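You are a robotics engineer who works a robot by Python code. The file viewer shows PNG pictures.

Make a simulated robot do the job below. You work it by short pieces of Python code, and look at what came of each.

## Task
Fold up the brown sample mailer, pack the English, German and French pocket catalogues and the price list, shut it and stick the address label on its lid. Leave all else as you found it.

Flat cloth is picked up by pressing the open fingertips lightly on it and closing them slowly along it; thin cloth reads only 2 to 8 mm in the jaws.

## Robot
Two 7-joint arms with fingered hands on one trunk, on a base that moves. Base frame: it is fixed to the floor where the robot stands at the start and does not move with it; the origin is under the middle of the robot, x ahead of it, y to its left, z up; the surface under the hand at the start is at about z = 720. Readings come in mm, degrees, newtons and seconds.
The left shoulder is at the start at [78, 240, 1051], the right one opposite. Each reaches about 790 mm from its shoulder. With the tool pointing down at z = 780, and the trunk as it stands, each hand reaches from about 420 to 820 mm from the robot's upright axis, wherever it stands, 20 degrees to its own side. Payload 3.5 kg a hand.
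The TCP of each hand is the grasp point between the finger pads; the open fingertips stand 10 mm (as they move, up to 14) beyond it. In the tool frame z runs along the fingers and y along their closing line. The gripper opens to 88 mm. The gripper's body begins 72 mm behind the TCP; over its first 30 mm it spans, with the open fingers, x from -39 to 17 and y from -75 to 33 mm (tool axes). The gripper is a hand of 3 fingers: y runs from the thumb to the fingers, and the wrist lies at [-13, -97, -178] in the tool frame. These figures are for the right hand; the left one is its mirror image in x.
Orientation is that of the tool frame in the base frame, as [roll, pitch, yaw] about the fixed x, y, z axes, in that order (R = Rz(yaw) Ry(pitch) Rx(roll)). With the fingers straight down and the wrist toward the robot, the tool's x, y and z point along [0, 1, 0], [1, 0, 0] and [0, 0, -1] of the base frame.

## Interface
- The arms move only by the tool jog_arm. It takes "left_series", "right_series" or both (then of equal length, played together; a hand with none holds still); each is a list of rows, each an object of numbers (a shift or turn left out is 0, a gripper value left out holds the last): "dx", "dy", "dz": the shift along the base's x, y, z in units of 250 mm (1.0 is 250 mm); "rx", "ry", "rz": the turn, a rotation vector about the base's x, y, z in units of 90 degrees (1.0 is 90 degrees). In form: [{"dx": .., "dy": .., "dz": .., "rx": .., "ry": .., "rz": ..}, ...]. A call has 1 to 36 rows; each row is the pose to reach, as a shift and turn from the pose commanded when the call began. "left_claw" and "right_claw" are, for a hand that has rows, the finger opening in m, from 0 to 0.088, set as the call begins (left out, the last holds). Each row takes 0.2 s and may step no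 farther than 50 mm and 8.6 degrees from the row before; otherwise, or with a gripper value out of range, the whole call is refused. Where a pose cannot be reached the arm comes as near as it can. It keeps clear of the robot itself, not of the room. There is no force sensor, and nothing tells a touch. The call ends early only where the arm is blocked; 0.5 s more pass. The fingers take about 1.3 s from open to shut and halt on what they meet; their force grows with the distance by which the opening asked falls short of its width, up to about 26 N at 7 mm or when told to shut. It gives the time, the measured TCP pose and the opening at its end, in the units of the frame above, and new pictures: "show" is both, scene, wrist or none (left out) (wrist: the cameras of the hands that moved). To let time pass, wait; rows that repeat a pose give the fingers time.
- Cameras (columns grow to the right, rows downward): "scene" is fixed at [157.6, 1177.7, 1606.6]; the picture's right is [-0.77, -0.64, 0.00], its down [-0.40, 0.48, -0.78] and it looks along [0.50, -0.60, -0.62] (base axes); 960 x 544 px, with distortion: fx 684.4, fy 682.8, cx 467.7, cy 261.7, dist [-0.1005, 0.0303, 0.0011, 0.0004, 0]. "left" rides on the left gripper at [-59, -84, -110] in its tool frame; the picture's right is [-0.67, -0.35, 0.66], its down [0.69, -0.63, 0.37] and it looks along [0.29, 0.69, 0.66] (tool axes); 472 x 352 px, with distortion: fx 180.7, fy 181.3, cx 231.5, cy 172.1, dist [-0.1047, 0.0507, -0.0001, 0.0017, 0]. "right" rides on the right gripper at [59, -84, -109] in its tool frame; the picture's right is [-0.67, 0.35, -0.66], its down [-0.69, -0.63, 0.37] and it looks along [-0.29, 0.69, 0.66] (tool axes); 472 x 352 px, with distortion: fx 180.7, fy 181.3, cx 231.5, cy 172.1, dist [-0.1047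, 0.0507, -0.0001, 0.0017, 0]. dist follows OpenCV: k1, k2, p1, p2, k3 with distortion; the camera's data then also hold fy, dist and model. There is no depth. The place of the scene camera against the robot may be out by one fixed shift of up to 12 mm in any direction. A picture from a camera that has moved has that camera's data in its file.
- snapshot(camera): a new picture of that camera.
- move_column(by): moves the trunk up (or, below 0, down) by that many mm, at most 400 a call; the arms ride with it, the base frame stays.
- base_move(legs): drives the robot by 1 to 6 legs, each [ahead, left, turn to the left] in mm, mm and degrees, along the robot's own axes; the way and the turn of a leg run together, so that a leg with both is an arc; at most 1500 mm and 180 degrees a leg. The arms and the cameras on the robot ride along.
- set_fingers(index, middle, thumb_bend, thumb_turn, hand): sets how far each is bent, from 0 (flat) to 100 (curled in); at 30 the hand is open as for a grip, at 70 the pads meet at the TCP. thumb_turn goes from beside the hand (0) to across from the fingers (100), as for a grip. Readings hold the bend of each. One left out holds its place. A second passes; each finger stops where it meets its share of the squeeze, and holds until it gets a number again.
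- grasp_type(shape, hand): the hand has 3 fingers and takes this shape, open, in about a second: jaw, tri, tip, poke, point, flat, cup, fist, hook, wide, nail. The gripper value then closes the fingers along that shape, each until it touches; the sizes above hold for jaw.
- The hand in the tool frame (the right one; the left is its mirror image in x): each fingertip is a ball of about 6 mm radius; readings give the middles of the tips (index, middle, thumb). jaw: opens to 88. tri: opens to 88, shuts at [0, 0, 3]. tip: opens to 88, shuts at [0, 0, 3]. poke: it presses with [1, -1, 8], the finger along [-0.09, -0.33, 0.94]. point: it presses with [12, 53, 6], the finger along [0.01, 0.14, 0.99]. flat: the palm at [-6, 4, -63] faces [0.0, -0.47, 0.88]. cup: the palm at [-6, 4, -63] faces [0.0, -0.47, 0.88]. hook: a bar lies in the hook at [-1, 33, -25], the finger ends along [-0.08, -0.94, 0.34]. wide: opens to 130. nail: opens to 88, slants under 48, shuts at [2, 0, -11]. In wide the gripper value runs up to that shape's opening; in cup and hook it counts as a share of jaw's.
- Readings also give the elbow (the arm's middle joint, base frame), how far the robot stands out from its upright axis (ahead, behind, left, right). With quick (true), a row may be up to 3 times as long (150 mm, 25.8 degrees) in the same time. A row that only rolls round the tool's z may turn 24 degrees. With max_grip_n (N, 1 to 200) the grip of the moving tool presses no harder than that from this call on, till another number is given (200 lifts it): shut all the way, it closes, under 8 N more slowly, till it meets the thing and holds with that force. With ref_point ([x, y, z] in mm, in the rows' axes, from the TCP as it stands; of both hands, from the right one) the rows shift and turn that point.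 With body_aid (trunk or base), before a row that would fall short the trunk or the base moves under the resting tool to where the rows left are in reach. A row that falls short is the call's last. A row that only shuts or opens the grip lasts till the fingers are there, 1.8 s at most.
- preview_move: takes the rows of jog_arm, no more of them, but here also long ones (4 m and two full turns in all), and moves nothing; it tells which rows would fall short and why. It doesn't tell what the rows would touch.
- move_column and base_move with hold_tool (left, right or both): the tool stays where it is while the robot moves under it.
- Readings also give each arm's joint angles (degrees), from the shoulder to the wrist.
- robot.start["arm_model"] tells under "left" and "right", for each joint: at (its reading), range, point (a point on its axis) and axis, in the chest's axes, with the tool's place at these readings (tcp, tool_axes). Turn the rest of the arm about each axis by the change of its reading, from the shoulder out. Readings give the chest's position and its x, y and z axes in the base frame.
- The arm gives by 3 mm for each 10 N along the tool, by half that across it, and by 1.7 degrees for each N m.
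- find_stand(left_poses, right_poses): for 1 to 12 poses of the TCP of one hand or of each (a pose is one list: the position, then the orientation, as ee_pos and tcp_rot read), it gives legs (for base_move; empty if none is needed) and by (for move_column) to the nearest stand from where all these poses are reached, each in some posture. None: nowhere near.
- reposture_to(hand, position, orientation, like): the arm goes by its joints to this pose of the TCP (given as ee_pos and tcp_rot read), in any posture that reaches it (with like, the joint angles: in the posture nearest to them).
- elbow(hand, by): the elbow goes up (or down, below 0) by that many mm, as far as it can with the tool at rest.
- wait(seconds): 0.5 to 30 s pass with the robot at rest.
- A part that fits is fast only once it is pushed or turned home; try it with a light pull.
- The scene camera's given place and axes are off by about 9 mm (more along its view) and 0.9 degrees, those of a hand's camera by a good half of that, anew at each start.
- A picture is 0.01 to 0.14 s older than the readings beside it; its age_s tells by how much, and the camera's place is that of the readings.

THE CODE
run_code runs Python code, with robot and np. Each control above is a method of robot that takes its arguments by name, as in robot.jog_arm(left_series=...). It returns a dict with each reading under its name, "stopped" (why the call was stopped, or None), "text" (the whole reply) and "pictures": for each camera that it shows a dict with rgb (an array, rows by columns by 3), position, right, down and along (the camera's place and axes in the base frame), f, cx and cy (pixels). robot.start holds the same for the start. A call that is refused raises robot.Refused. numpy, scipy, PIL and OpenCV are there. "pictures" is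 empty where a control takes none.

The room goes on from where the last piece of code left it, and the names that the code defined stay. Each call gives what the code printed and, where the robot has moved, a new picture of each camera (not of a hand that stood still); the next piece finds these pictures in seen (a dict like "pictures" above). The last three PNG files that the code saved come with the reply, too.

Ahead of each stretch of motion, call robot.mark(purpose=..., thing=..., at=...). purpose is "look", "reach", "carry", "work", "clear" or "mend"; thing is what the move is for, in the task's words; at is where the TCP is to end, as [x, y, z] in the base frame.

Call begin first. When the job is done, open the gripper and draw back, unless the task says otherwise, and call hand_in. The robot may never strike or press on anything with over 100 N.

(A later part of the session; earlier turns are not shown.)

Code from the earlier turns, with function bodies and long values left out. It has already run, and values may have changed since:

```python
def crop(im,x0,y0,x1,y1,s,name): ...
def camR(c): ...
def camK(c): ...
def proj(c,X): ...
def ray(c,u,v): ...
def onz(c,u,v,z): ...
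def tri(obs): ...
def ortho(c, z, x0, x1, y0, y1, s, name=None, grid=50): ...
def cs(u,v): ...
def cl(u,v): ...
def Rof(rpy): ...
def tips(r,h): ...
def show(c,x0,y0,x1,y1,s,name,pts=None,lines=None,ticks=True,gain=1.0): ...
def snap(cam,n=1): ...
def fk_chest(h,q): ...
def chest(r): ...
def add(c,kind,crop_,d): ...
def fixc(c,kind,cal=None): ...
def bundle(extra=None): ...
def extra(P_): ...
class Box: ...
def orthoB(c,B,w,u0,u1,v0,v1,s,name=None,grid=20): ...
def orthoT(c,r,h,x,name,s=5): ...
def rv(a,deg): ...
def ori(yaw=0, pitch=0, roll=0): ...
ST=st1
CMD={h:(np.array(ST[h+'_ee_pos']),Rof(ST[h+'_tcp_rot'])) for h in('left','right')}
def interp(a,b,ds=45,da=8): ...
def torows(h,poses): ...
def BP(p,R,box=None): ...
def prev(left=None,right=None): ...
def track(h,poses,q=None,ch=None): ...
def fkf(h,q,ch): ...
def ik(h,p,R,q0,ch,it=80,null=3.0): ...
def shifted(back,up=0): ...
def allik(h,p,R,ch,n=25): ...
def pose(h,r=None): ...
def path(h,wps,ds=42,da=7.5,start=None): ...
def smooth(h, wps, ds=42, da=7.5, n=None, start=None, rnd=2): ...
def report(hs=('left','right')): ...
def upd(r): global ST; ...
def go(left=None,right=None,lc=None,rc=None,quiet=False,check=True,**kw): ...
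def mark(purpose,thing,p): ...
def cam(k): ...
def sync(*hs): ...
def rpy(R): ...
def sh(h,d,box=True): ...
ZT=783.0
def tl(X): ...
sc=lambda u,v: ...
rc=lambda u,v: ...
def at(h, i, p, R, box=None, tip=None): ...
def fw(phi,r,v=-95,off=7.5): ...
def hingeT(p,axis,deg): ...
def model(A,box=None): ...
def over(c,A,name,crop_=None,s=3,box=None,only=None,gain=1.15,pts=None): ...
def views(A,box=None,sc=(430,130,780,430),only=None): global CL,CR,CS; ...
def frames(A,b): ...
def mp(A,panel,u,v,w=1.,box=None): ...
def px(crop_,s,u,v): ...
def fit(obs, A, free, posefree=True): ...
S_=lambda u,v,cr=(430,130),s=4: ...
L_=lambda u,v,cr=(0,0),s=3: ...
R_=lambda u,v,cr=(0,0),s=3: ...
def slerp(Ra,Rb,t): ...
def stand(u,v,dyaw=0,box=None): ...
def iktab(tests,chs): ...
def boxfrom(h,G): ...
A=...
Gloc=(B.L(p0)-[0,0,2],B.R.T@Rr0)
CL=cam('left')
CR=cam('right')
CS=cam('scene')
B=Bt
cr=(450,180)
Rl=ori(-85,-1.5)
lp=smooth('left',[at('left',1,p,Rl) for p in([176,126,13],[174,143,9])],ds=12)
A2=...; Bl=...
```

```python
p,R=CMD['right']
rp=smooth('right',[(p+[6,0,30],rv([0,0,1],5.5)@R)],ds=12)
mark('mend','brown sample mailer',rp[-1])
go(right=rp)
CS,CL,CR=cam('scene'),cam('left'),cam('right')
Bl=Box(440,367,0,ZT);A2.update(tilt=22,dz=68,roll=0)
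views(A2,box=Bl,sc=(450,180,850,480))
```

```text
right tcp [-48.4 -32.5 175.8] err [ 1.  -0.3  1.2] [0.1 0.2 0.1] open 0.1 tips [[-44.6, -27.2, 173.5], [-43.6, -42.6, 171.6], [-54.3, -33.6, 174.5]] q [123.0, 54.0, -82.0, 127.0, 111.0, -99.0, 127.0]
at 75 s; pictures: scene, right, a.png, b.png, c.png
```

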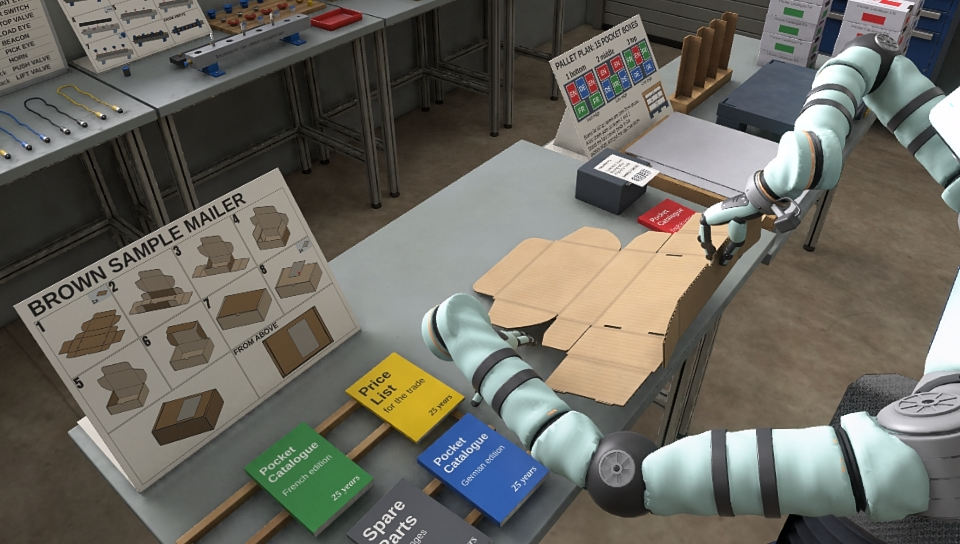

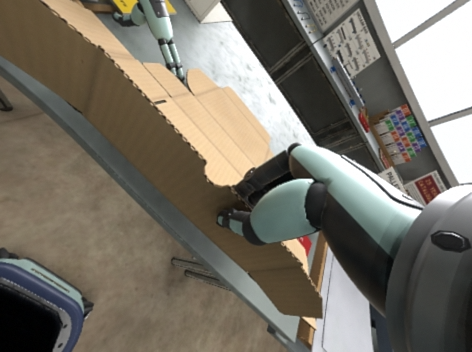

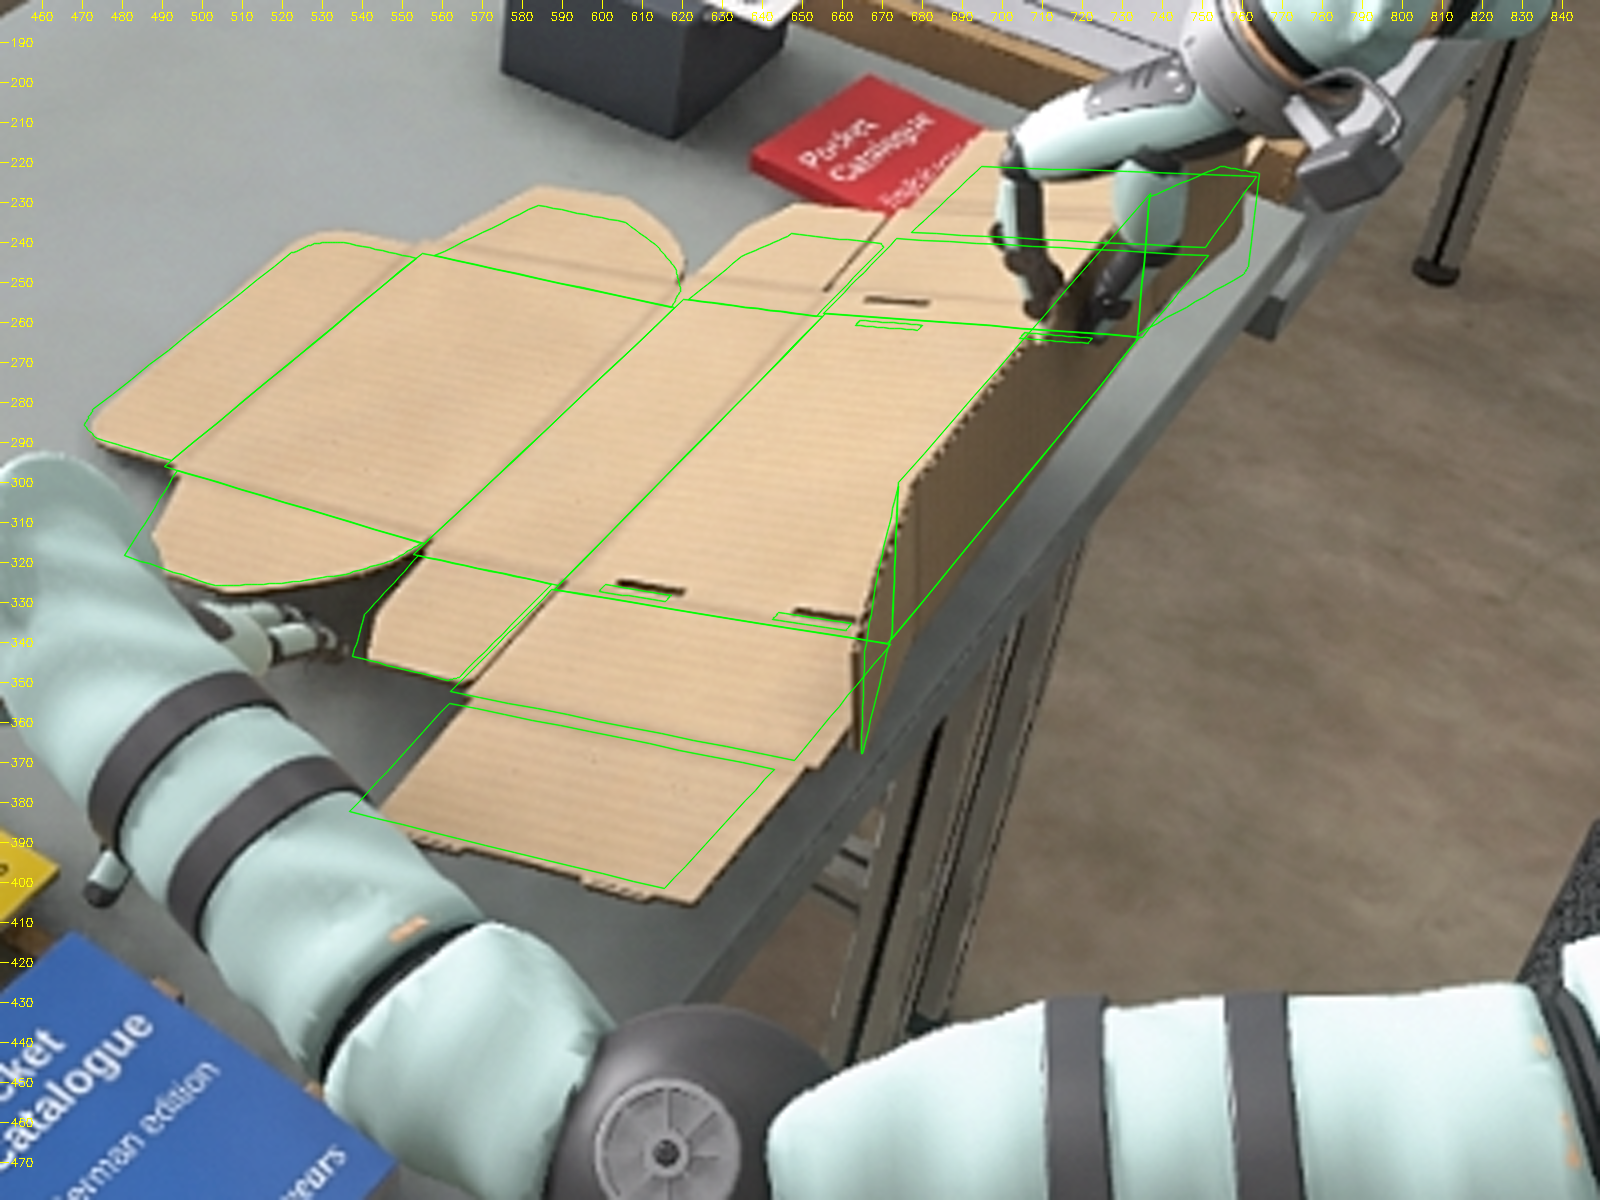

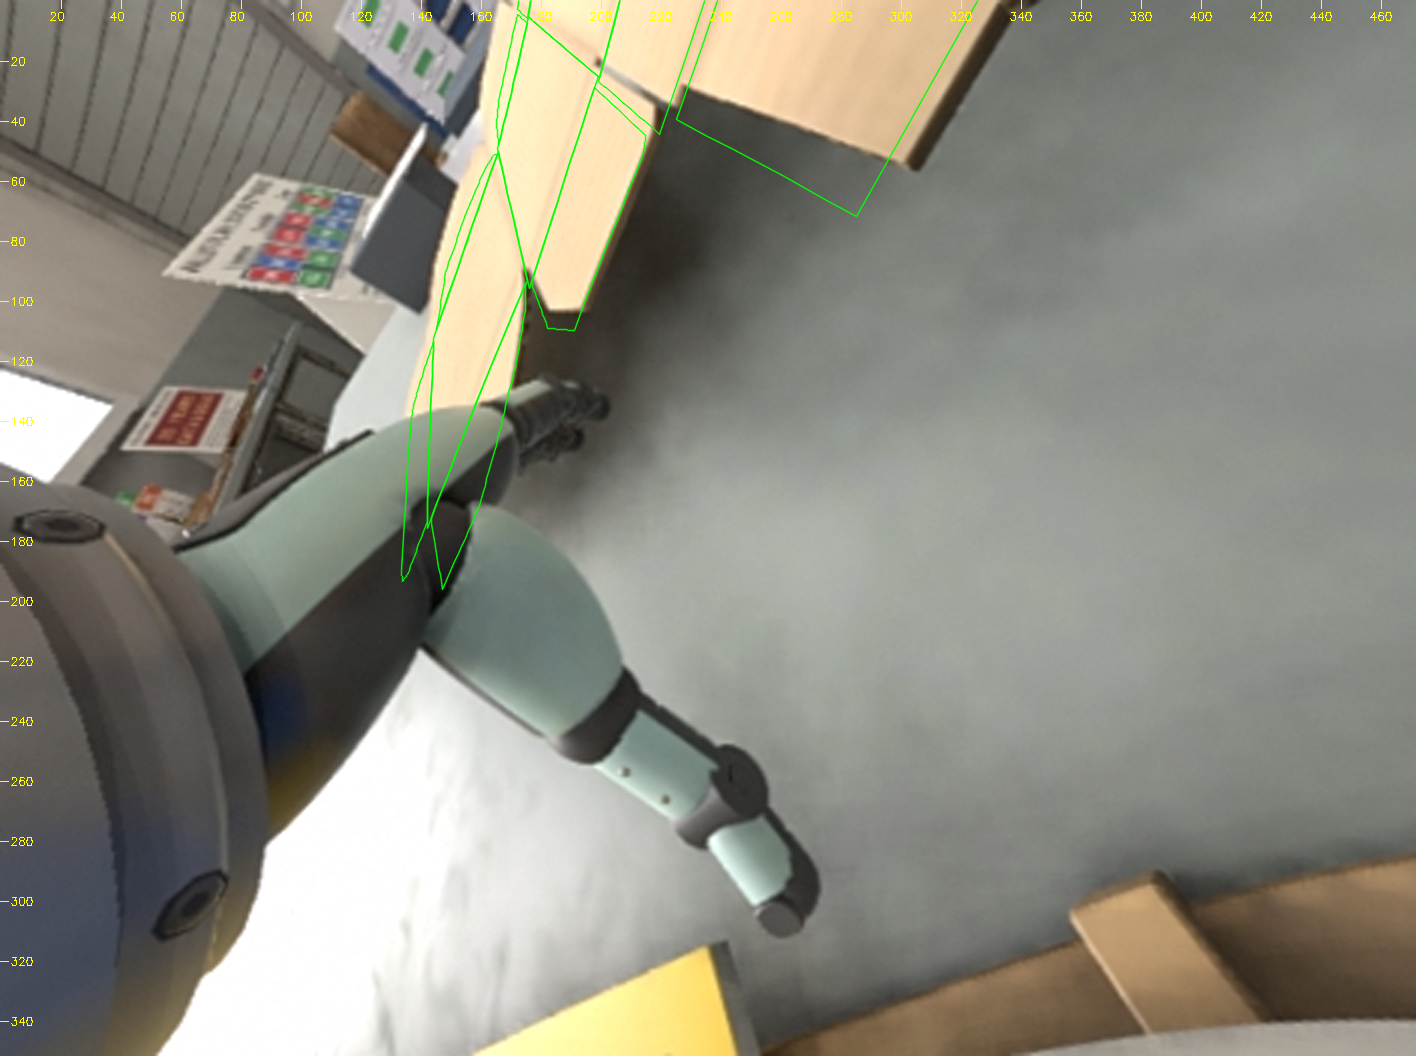

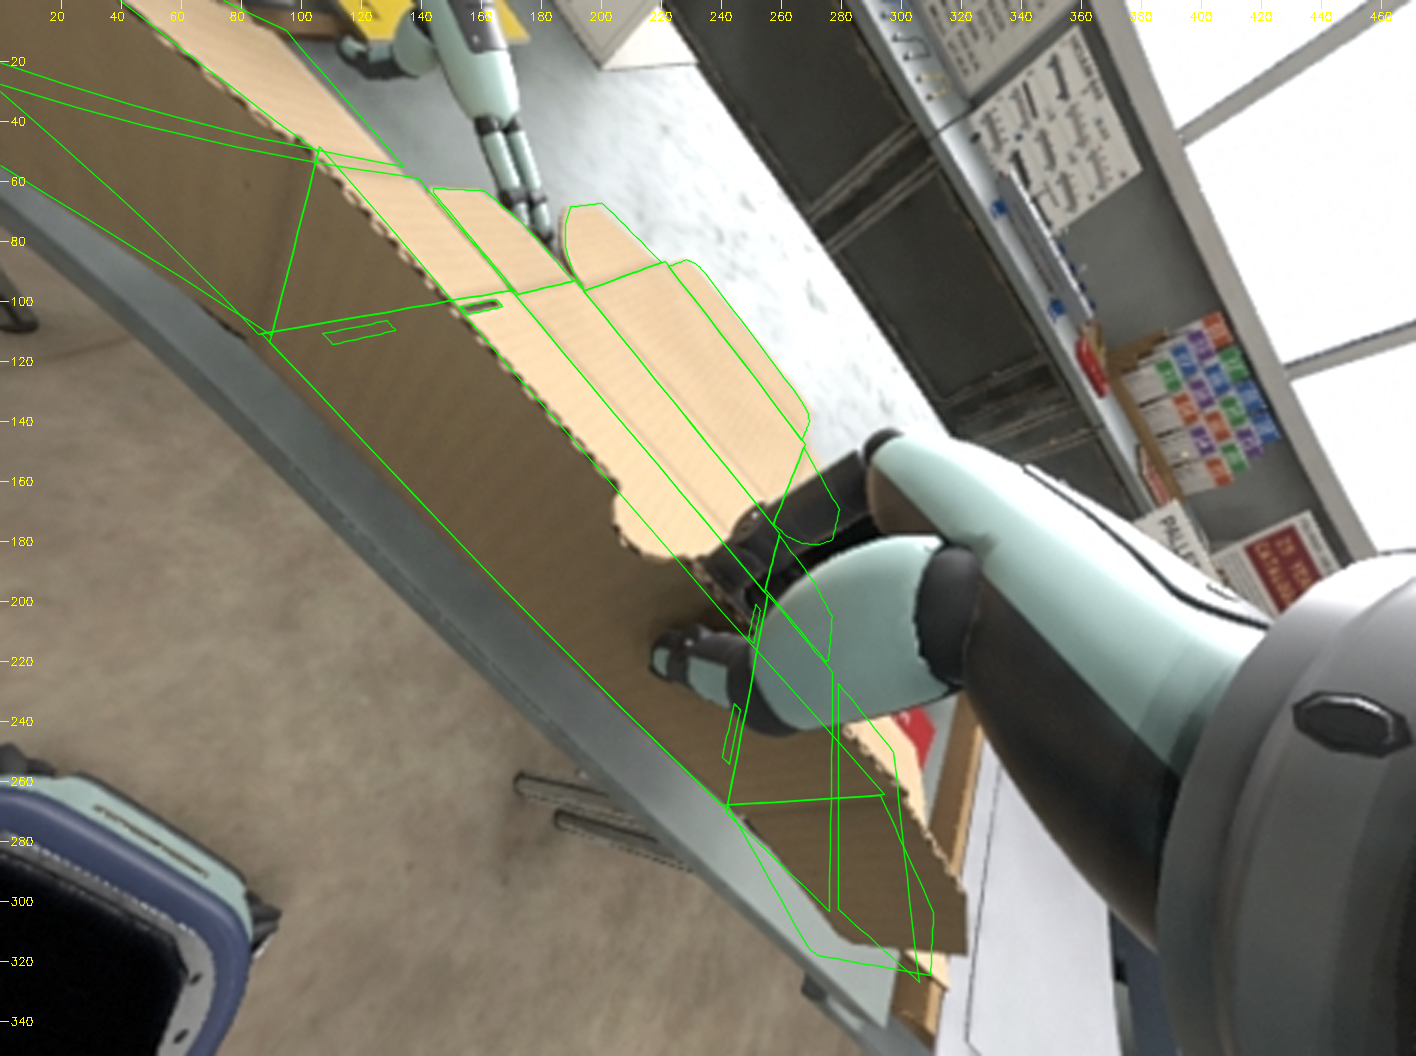

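```python
sync('left')
lp=smooth('left',[at('left',1,[177,111,8.5],Rl)],ds=12)
mark('reach','lid of the brown sample mailer',lp[-1])
go(left=lp)
pr=(B.W(Gloc[0]+[0,0,0.5]),rv([0,0,1],5)@B.R@Gloc[1])
p,R=CMD['right']
rp=smooth('right',[((p+pr[0])/2+[-5,0,0],slerp(R,pr[1],0.5)),pr],ds=24)
mark('carry','brown sample mailer',pr)
go(right=rp)
A.update(f=86,b=14,lid=0,tilt=0,dz=0,roll=0,feL=-10,feR=-10)
views(A,sc=(450,180,850,480))
```

```text
left tcp [157.7 200.1  -5.1] err [-2.3  1.  -0.1] [-0.1 -0.   0.1] open 136.7 tips [[155.9, 118.6, 14.4], [174.9, 112.0, 8.5], [151.7, 271.2, 9.7]] q [71.0, 40.0, -32.0, 55.0, 118.0, -99.0, -37.0]
right tcp [-69.9 -31.7  47.2] err [2.5 0.5 0.1] [0.2 0.1 0.2] open 0.1 tips [[-65.7, -25.0, 44.1], [-65.0, -40.9, 45.2], [-75.6, -32.8, 45.2]] q [109.0, 44.0, -94.0, 136.0, 82.0, -103.0, 149.0]
at 79 s; pictures: scene, right, left, a.png, b.png, c.png
```

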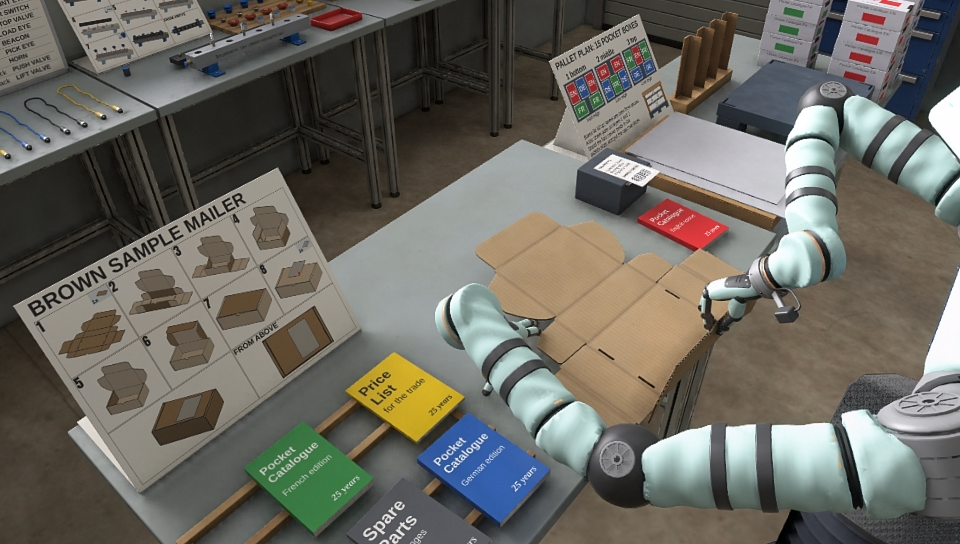

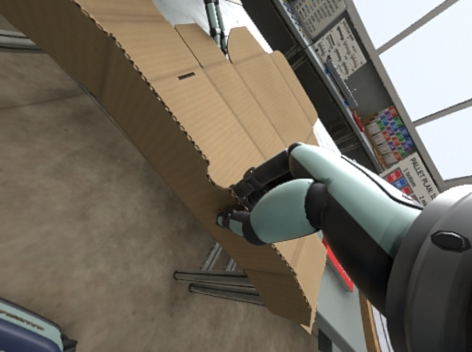

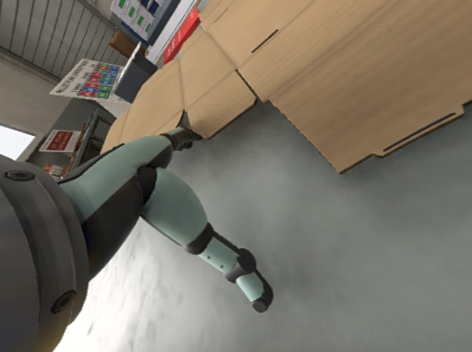

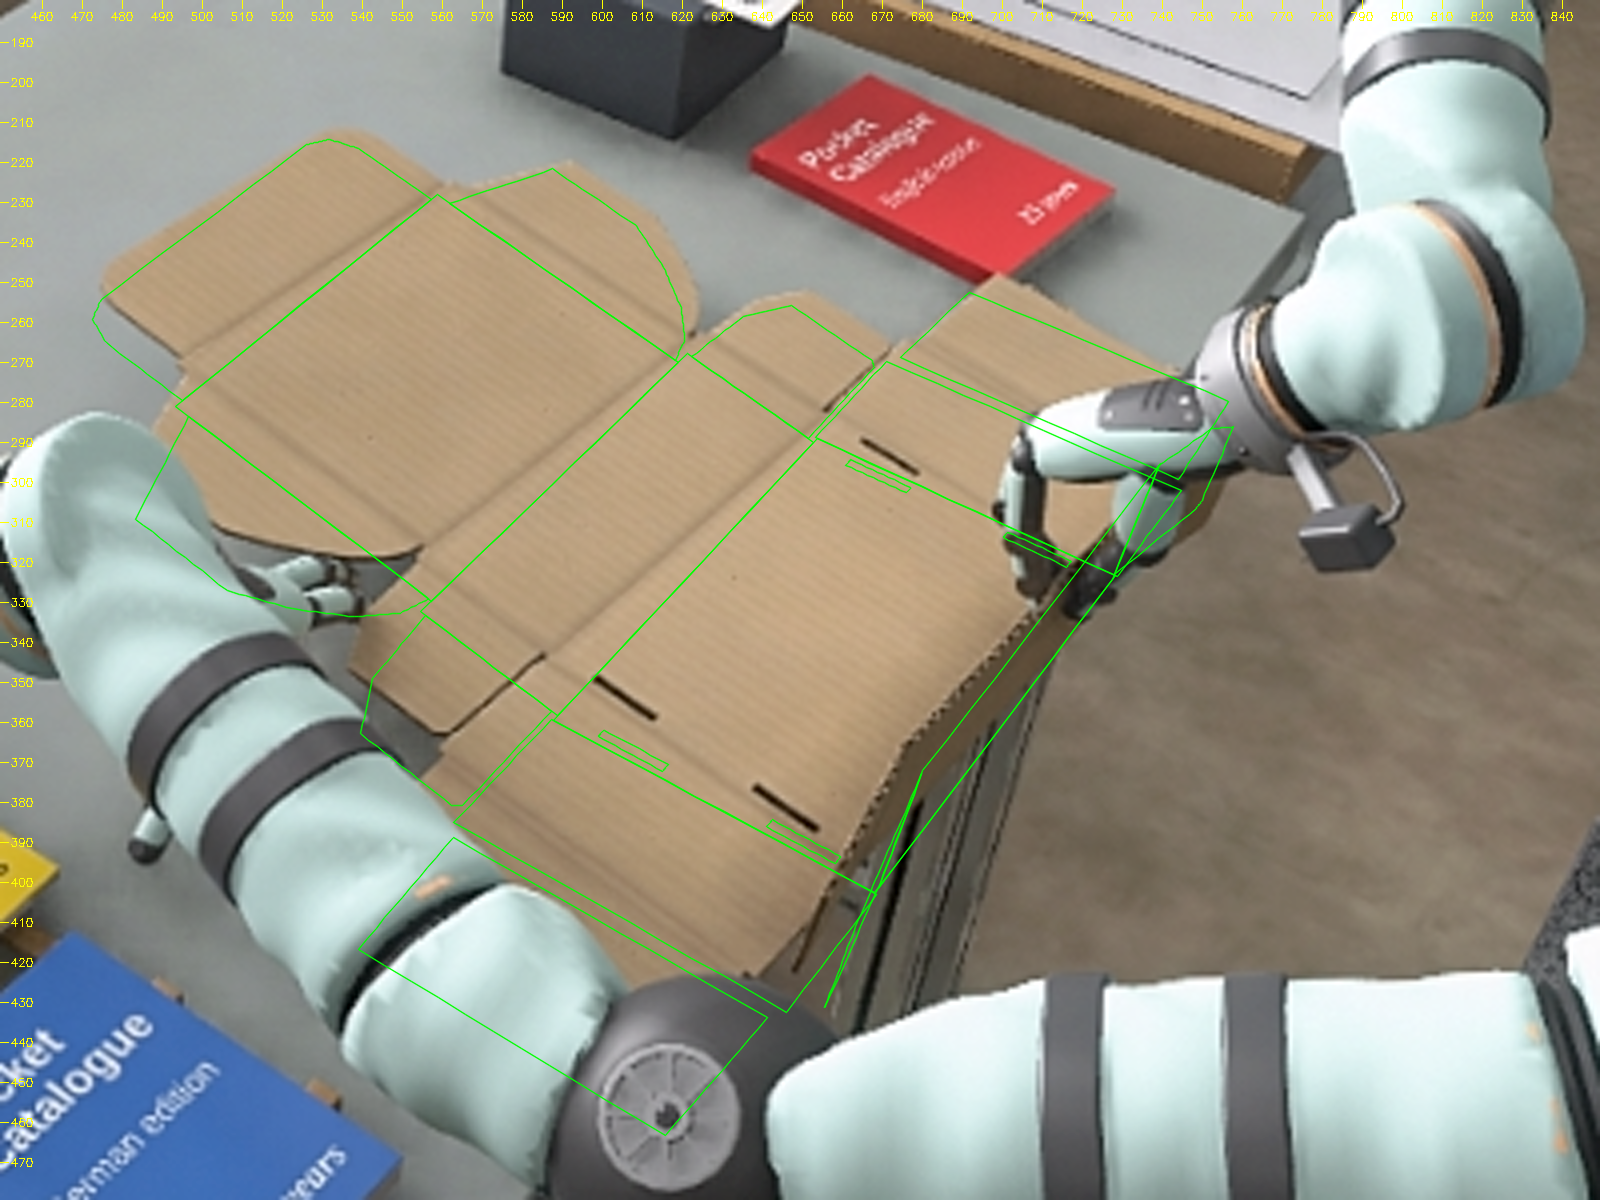

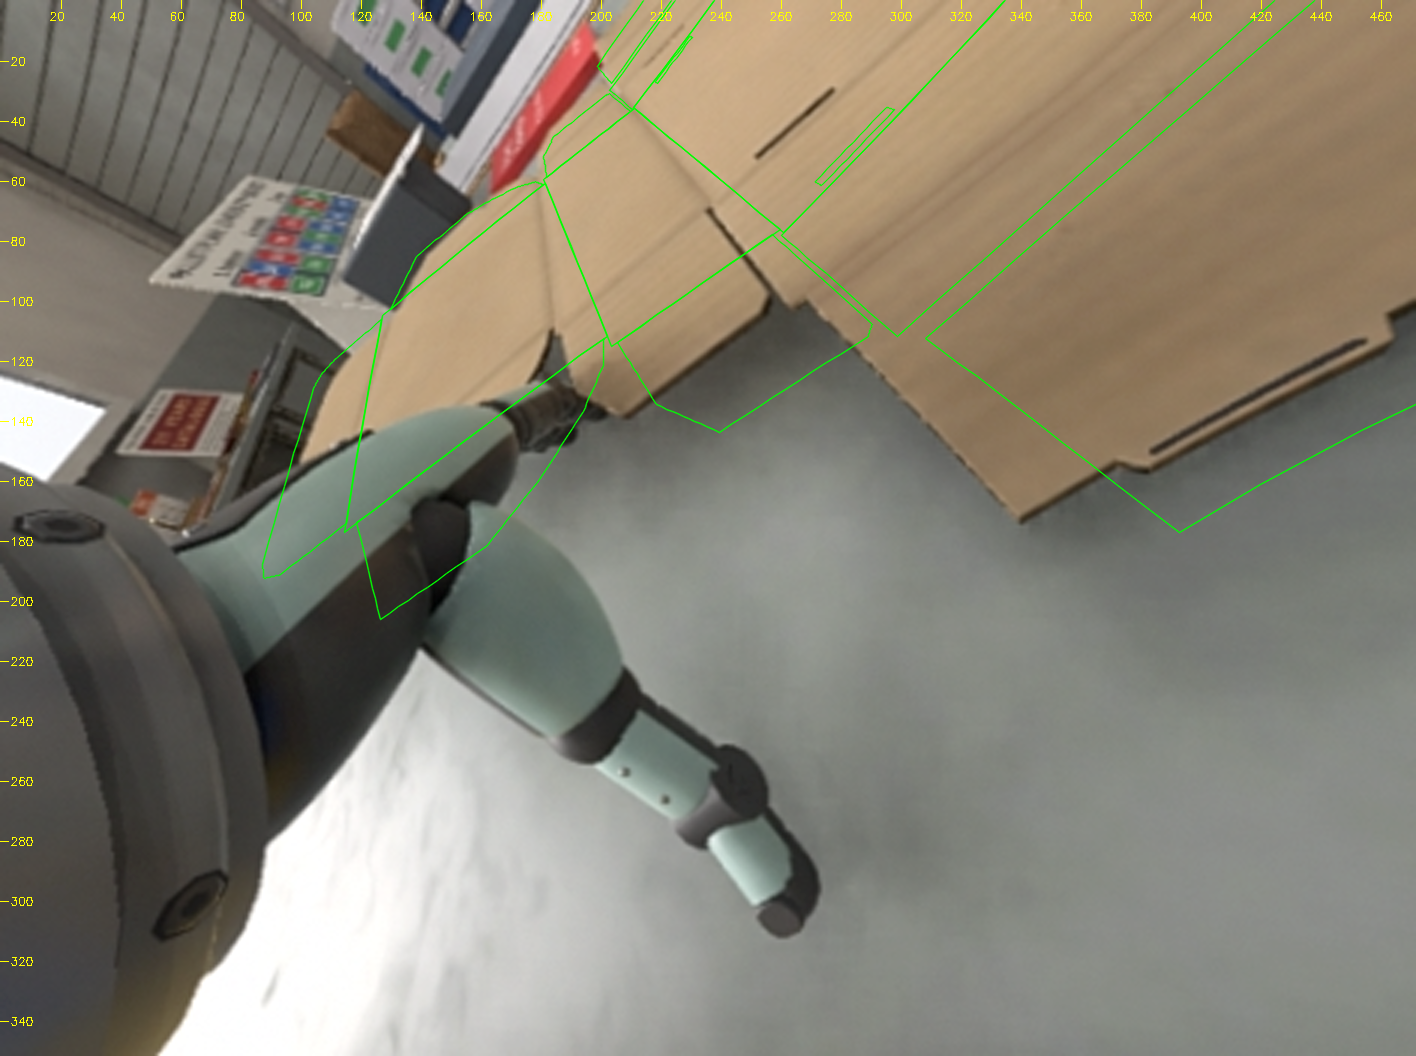

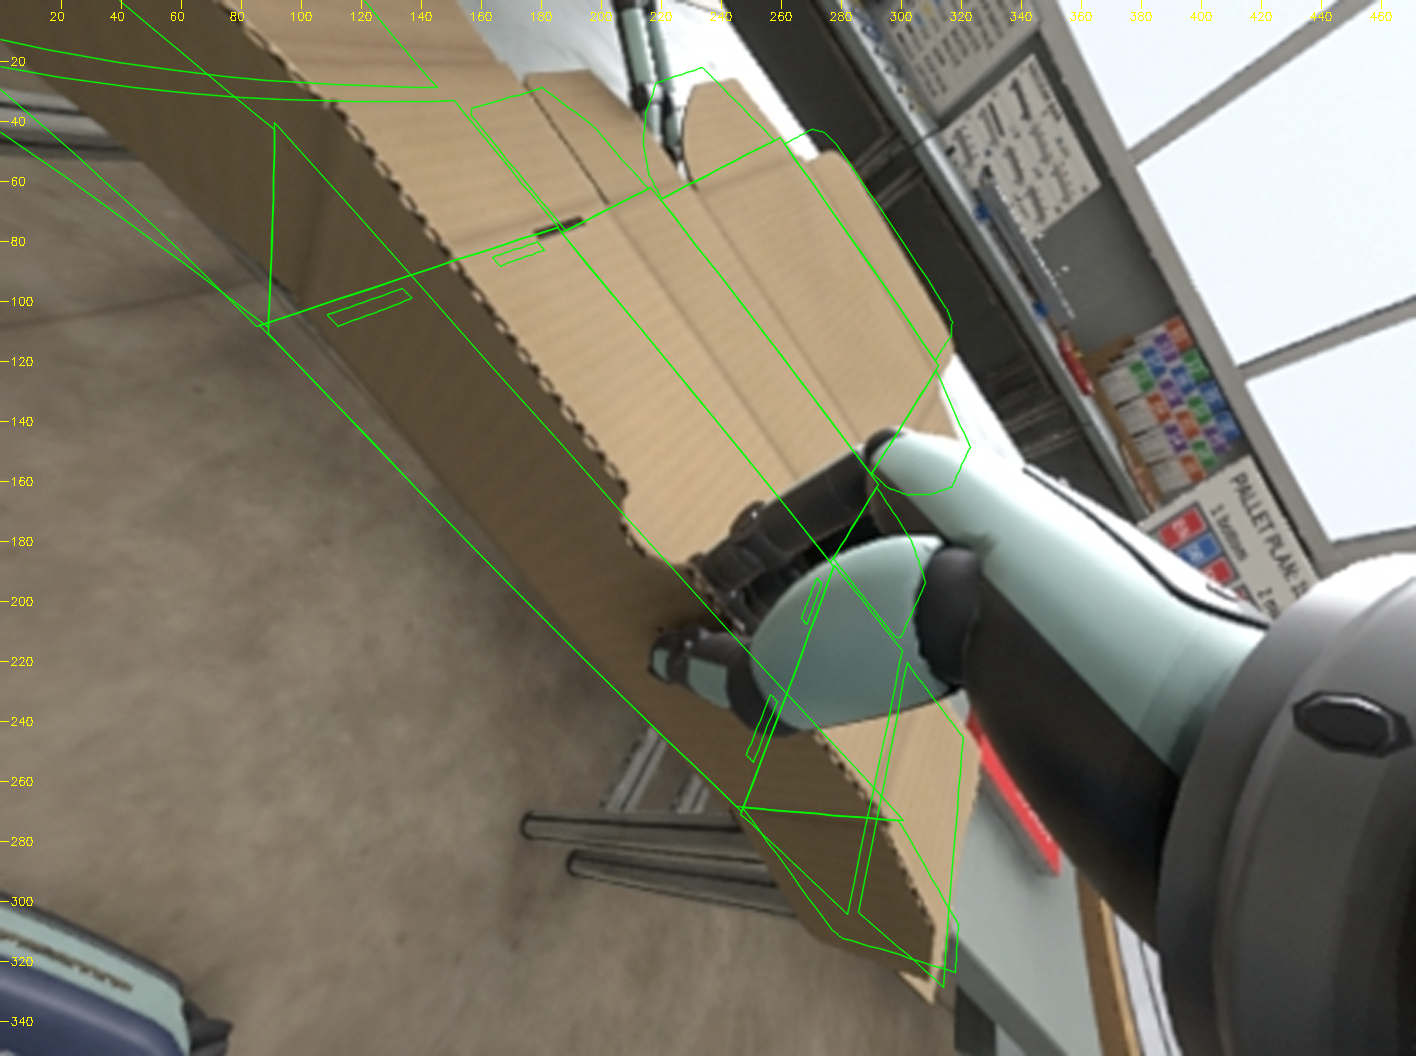

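```python
import inspect
print(A); print(B.o, B.R)
report()
views(A,sc=(450,180,850,480))
```

```text
<lambda> (u, v, cr=(430, 130), s=4)
<lambda> (u, v, cr=(0, 0), s=3)
<lambda> (u, v, cr=(0, 0), s=3)
{'f': 86, 'feL': -10, 'feR': -10, 'tilt': 0, 'b': 14, 'lid': 0, 'dz': 0, 'roll': 0}
[433. 367. 783.] [[1. 0. 0.]
 [0. 1. 0.]
 [0. 0. 1.]]
left tcp [158.3 200.1  -4.7] err [-1.7  1.   0.3] [-0.1 -0.   0.1] open 136.7 tips [[156.5, 118.6, 14.8], [175.1, 110.7, 10.2], [152.3, 271.2, 10.1]] q [71.0, 40.0, -32.0, 55.0, 118.0, -99.0, -37.0]
right tcp [-69.9 -31.7  47.2] err [2.5 0.5 0.1] [0.2 0.1 0.2] open 0.1 tips [[-65.7, -25.0, 44.1], [-65.0, -40.9, 45.2], [-75.6, -32.8, 45.2]] q [109.0, 44.0, -94.0, 136.0, 82.0, -103.0, 149.0]
at 79 s; pictures: a.png, b.png, c.png
```

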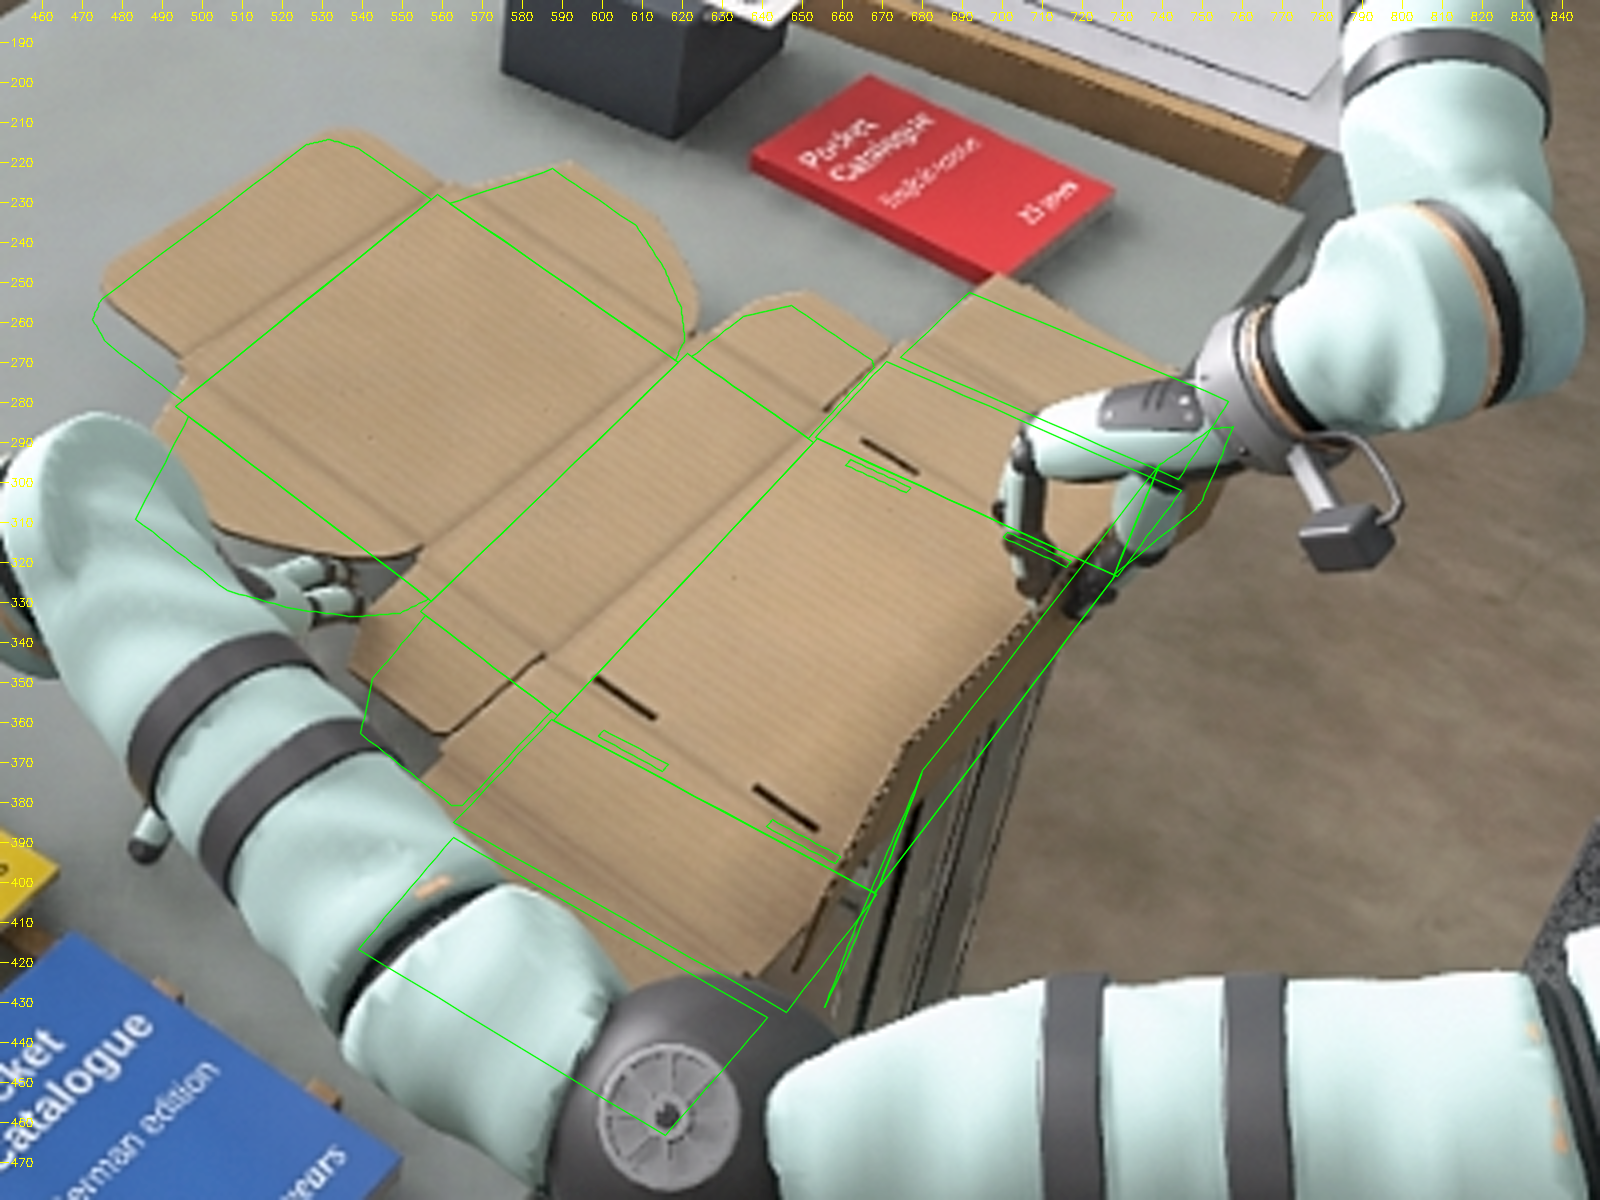

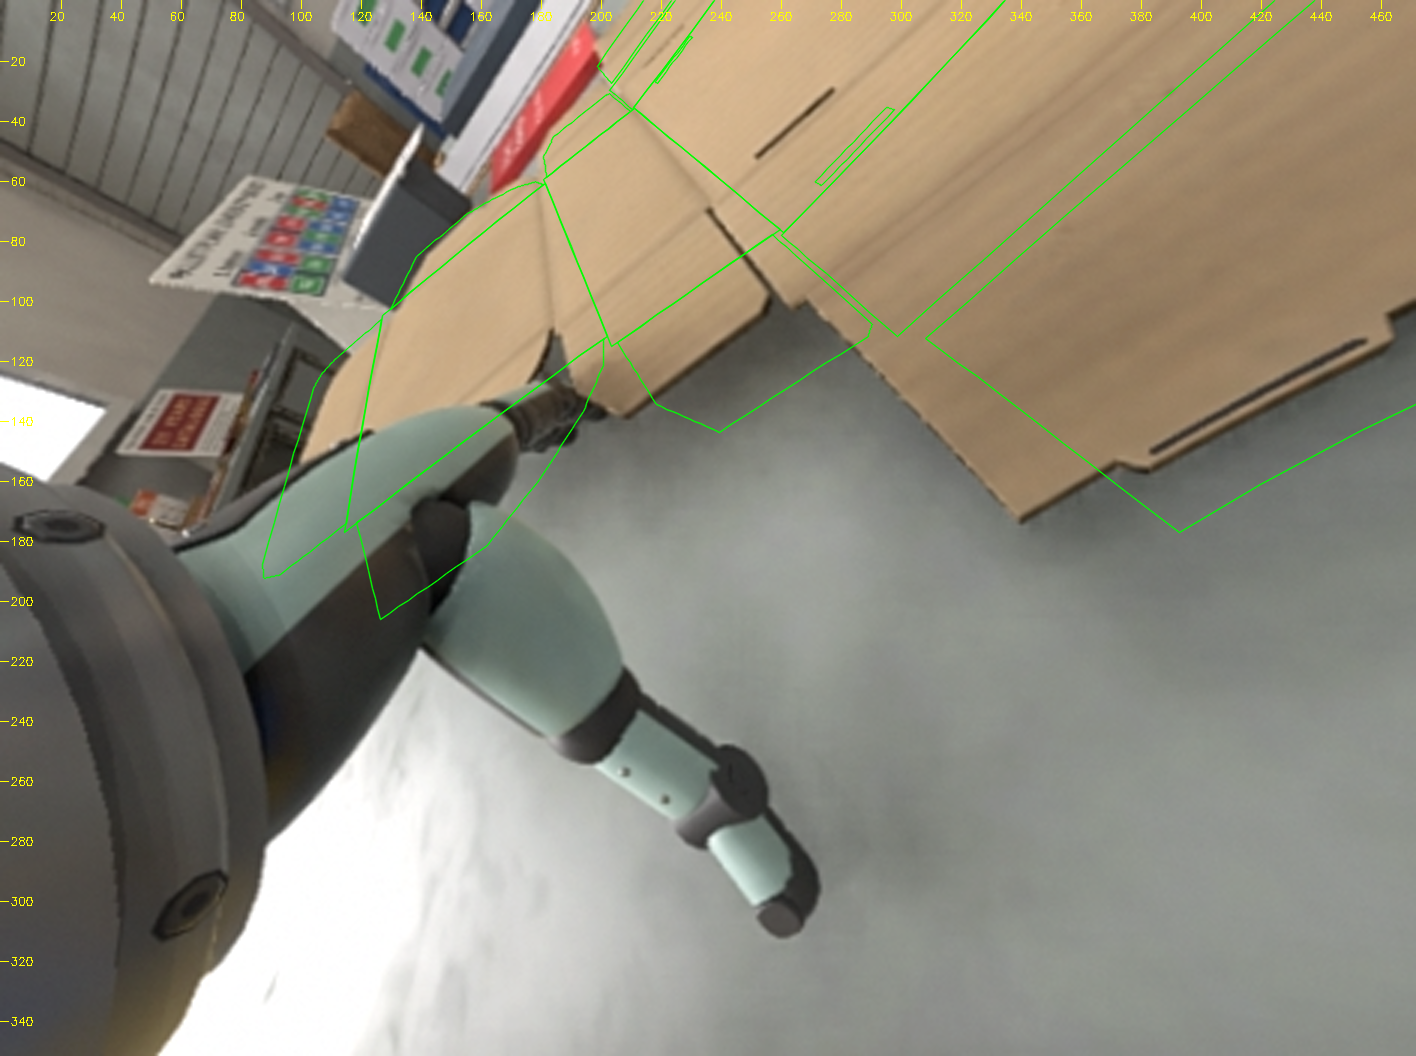

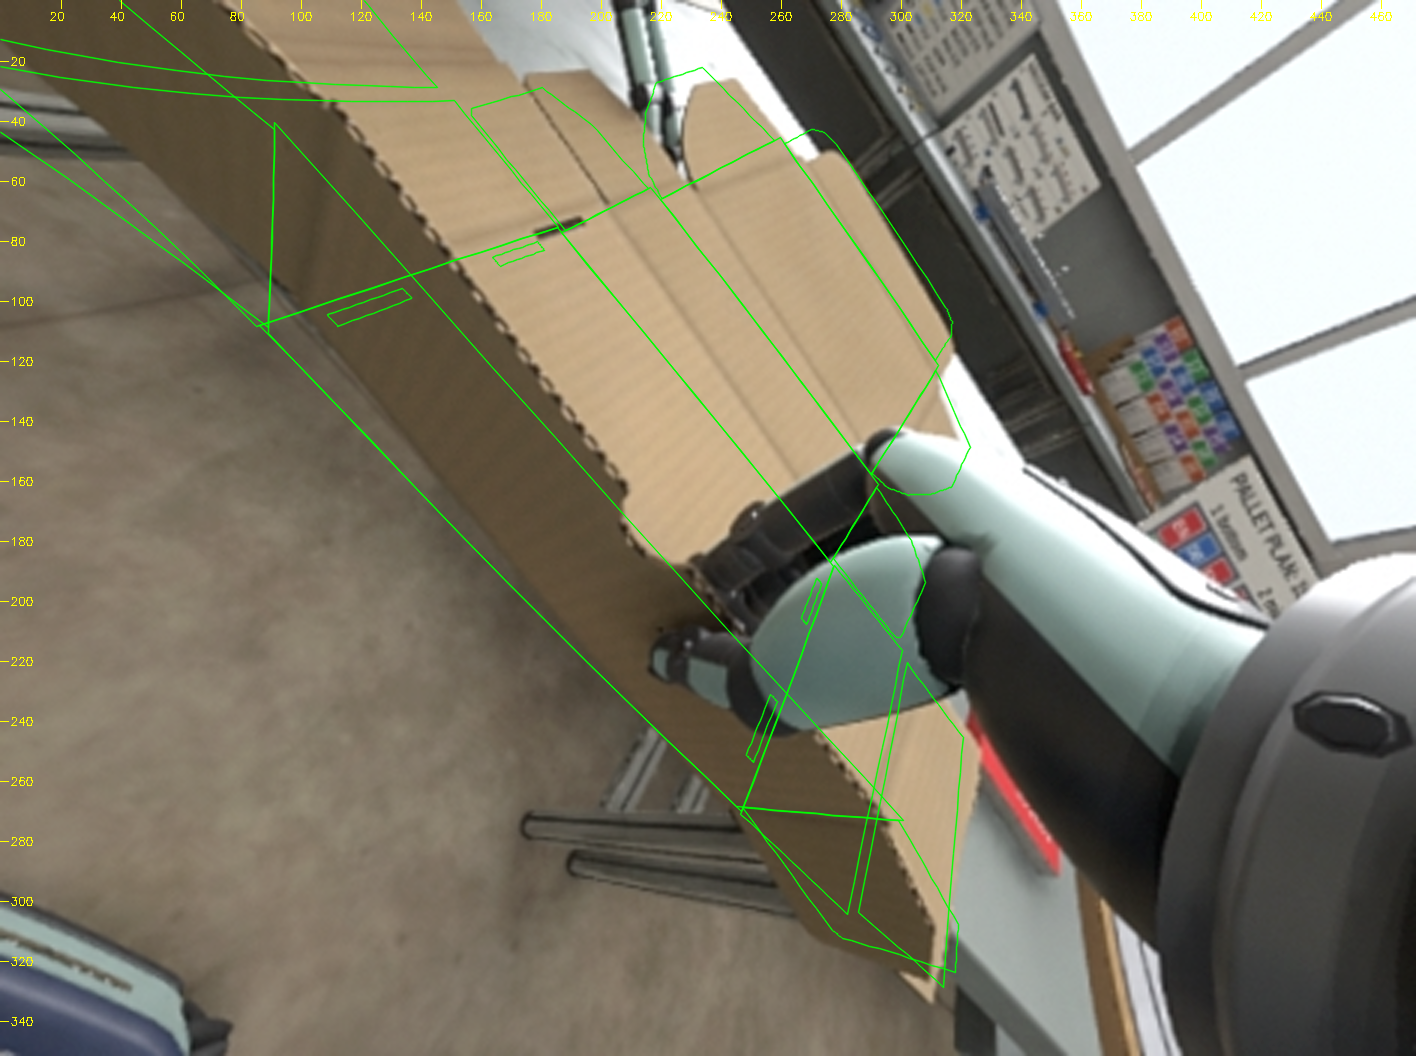

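```python
cr=(450,180)
obs=[(*S_(593,677,cr),'base',(52.5,104)),(*S_(656,718,cr),'base',(23,104)),(*S_(754,786,cr),'base',(-23,104)),(*S_(818,830,cr),'base',(-52.5,104)),
(*S_(861,439,cr),'base',(52.5,-104)),(*S_(918,473,cr),'base',(23,-104)),
(*L_(756,157),'base',(52.5,104)),(*L_(833,89),'base',(23,104)),
(*R_(535,236),'base',(23,104)),(*R_(583,221),'base',(52.5,104))]
A0=dict(A); A0['b']=0
try:
    A1,B1=fit(obs,A0,['tilt','roll','dz'])
    print(A1,B1.o,rpy(B1.R))
    views(A1,B1,sc=(450,180,850,480))
except Exception as e:
    import traceback; traceback.print_exc()
print(frames(A1,B1).keys())
```

```text
shift [ 3.7 -2.8 -3.3] pose [436.7 364.2 783. ] -3.3 {'tilt': np.float64(-5.3), 'roll': np.float64(-2.4), 'dz': np.float64(20.9)} res [0.8 1.  0.4 0.1 0.2 0.1 0.2 0.8 0.7 0.6]
{'f': 86, 'feL': -10, 'feR': -10, 'tilt': np.float64(-5.34308983335613), 'b': 0, 'lid': 0, 'dz': np.float64(20.875674331338242), 'roll': np.float64(-2.357130191222643)} [436.66689967 364.22834617 783.        ] [0.0, 0.0, -3.308824925034984]
dict_keys(['base', 'f', 'b', 'lid', 'tuck', 'feL', 'beL', 'lfL', 'oL', 'iL', 'feR', 'beR', 'lfR', 'oR', 'iR'])
at 79 s; pictures: a.png, b.png, c.png
```

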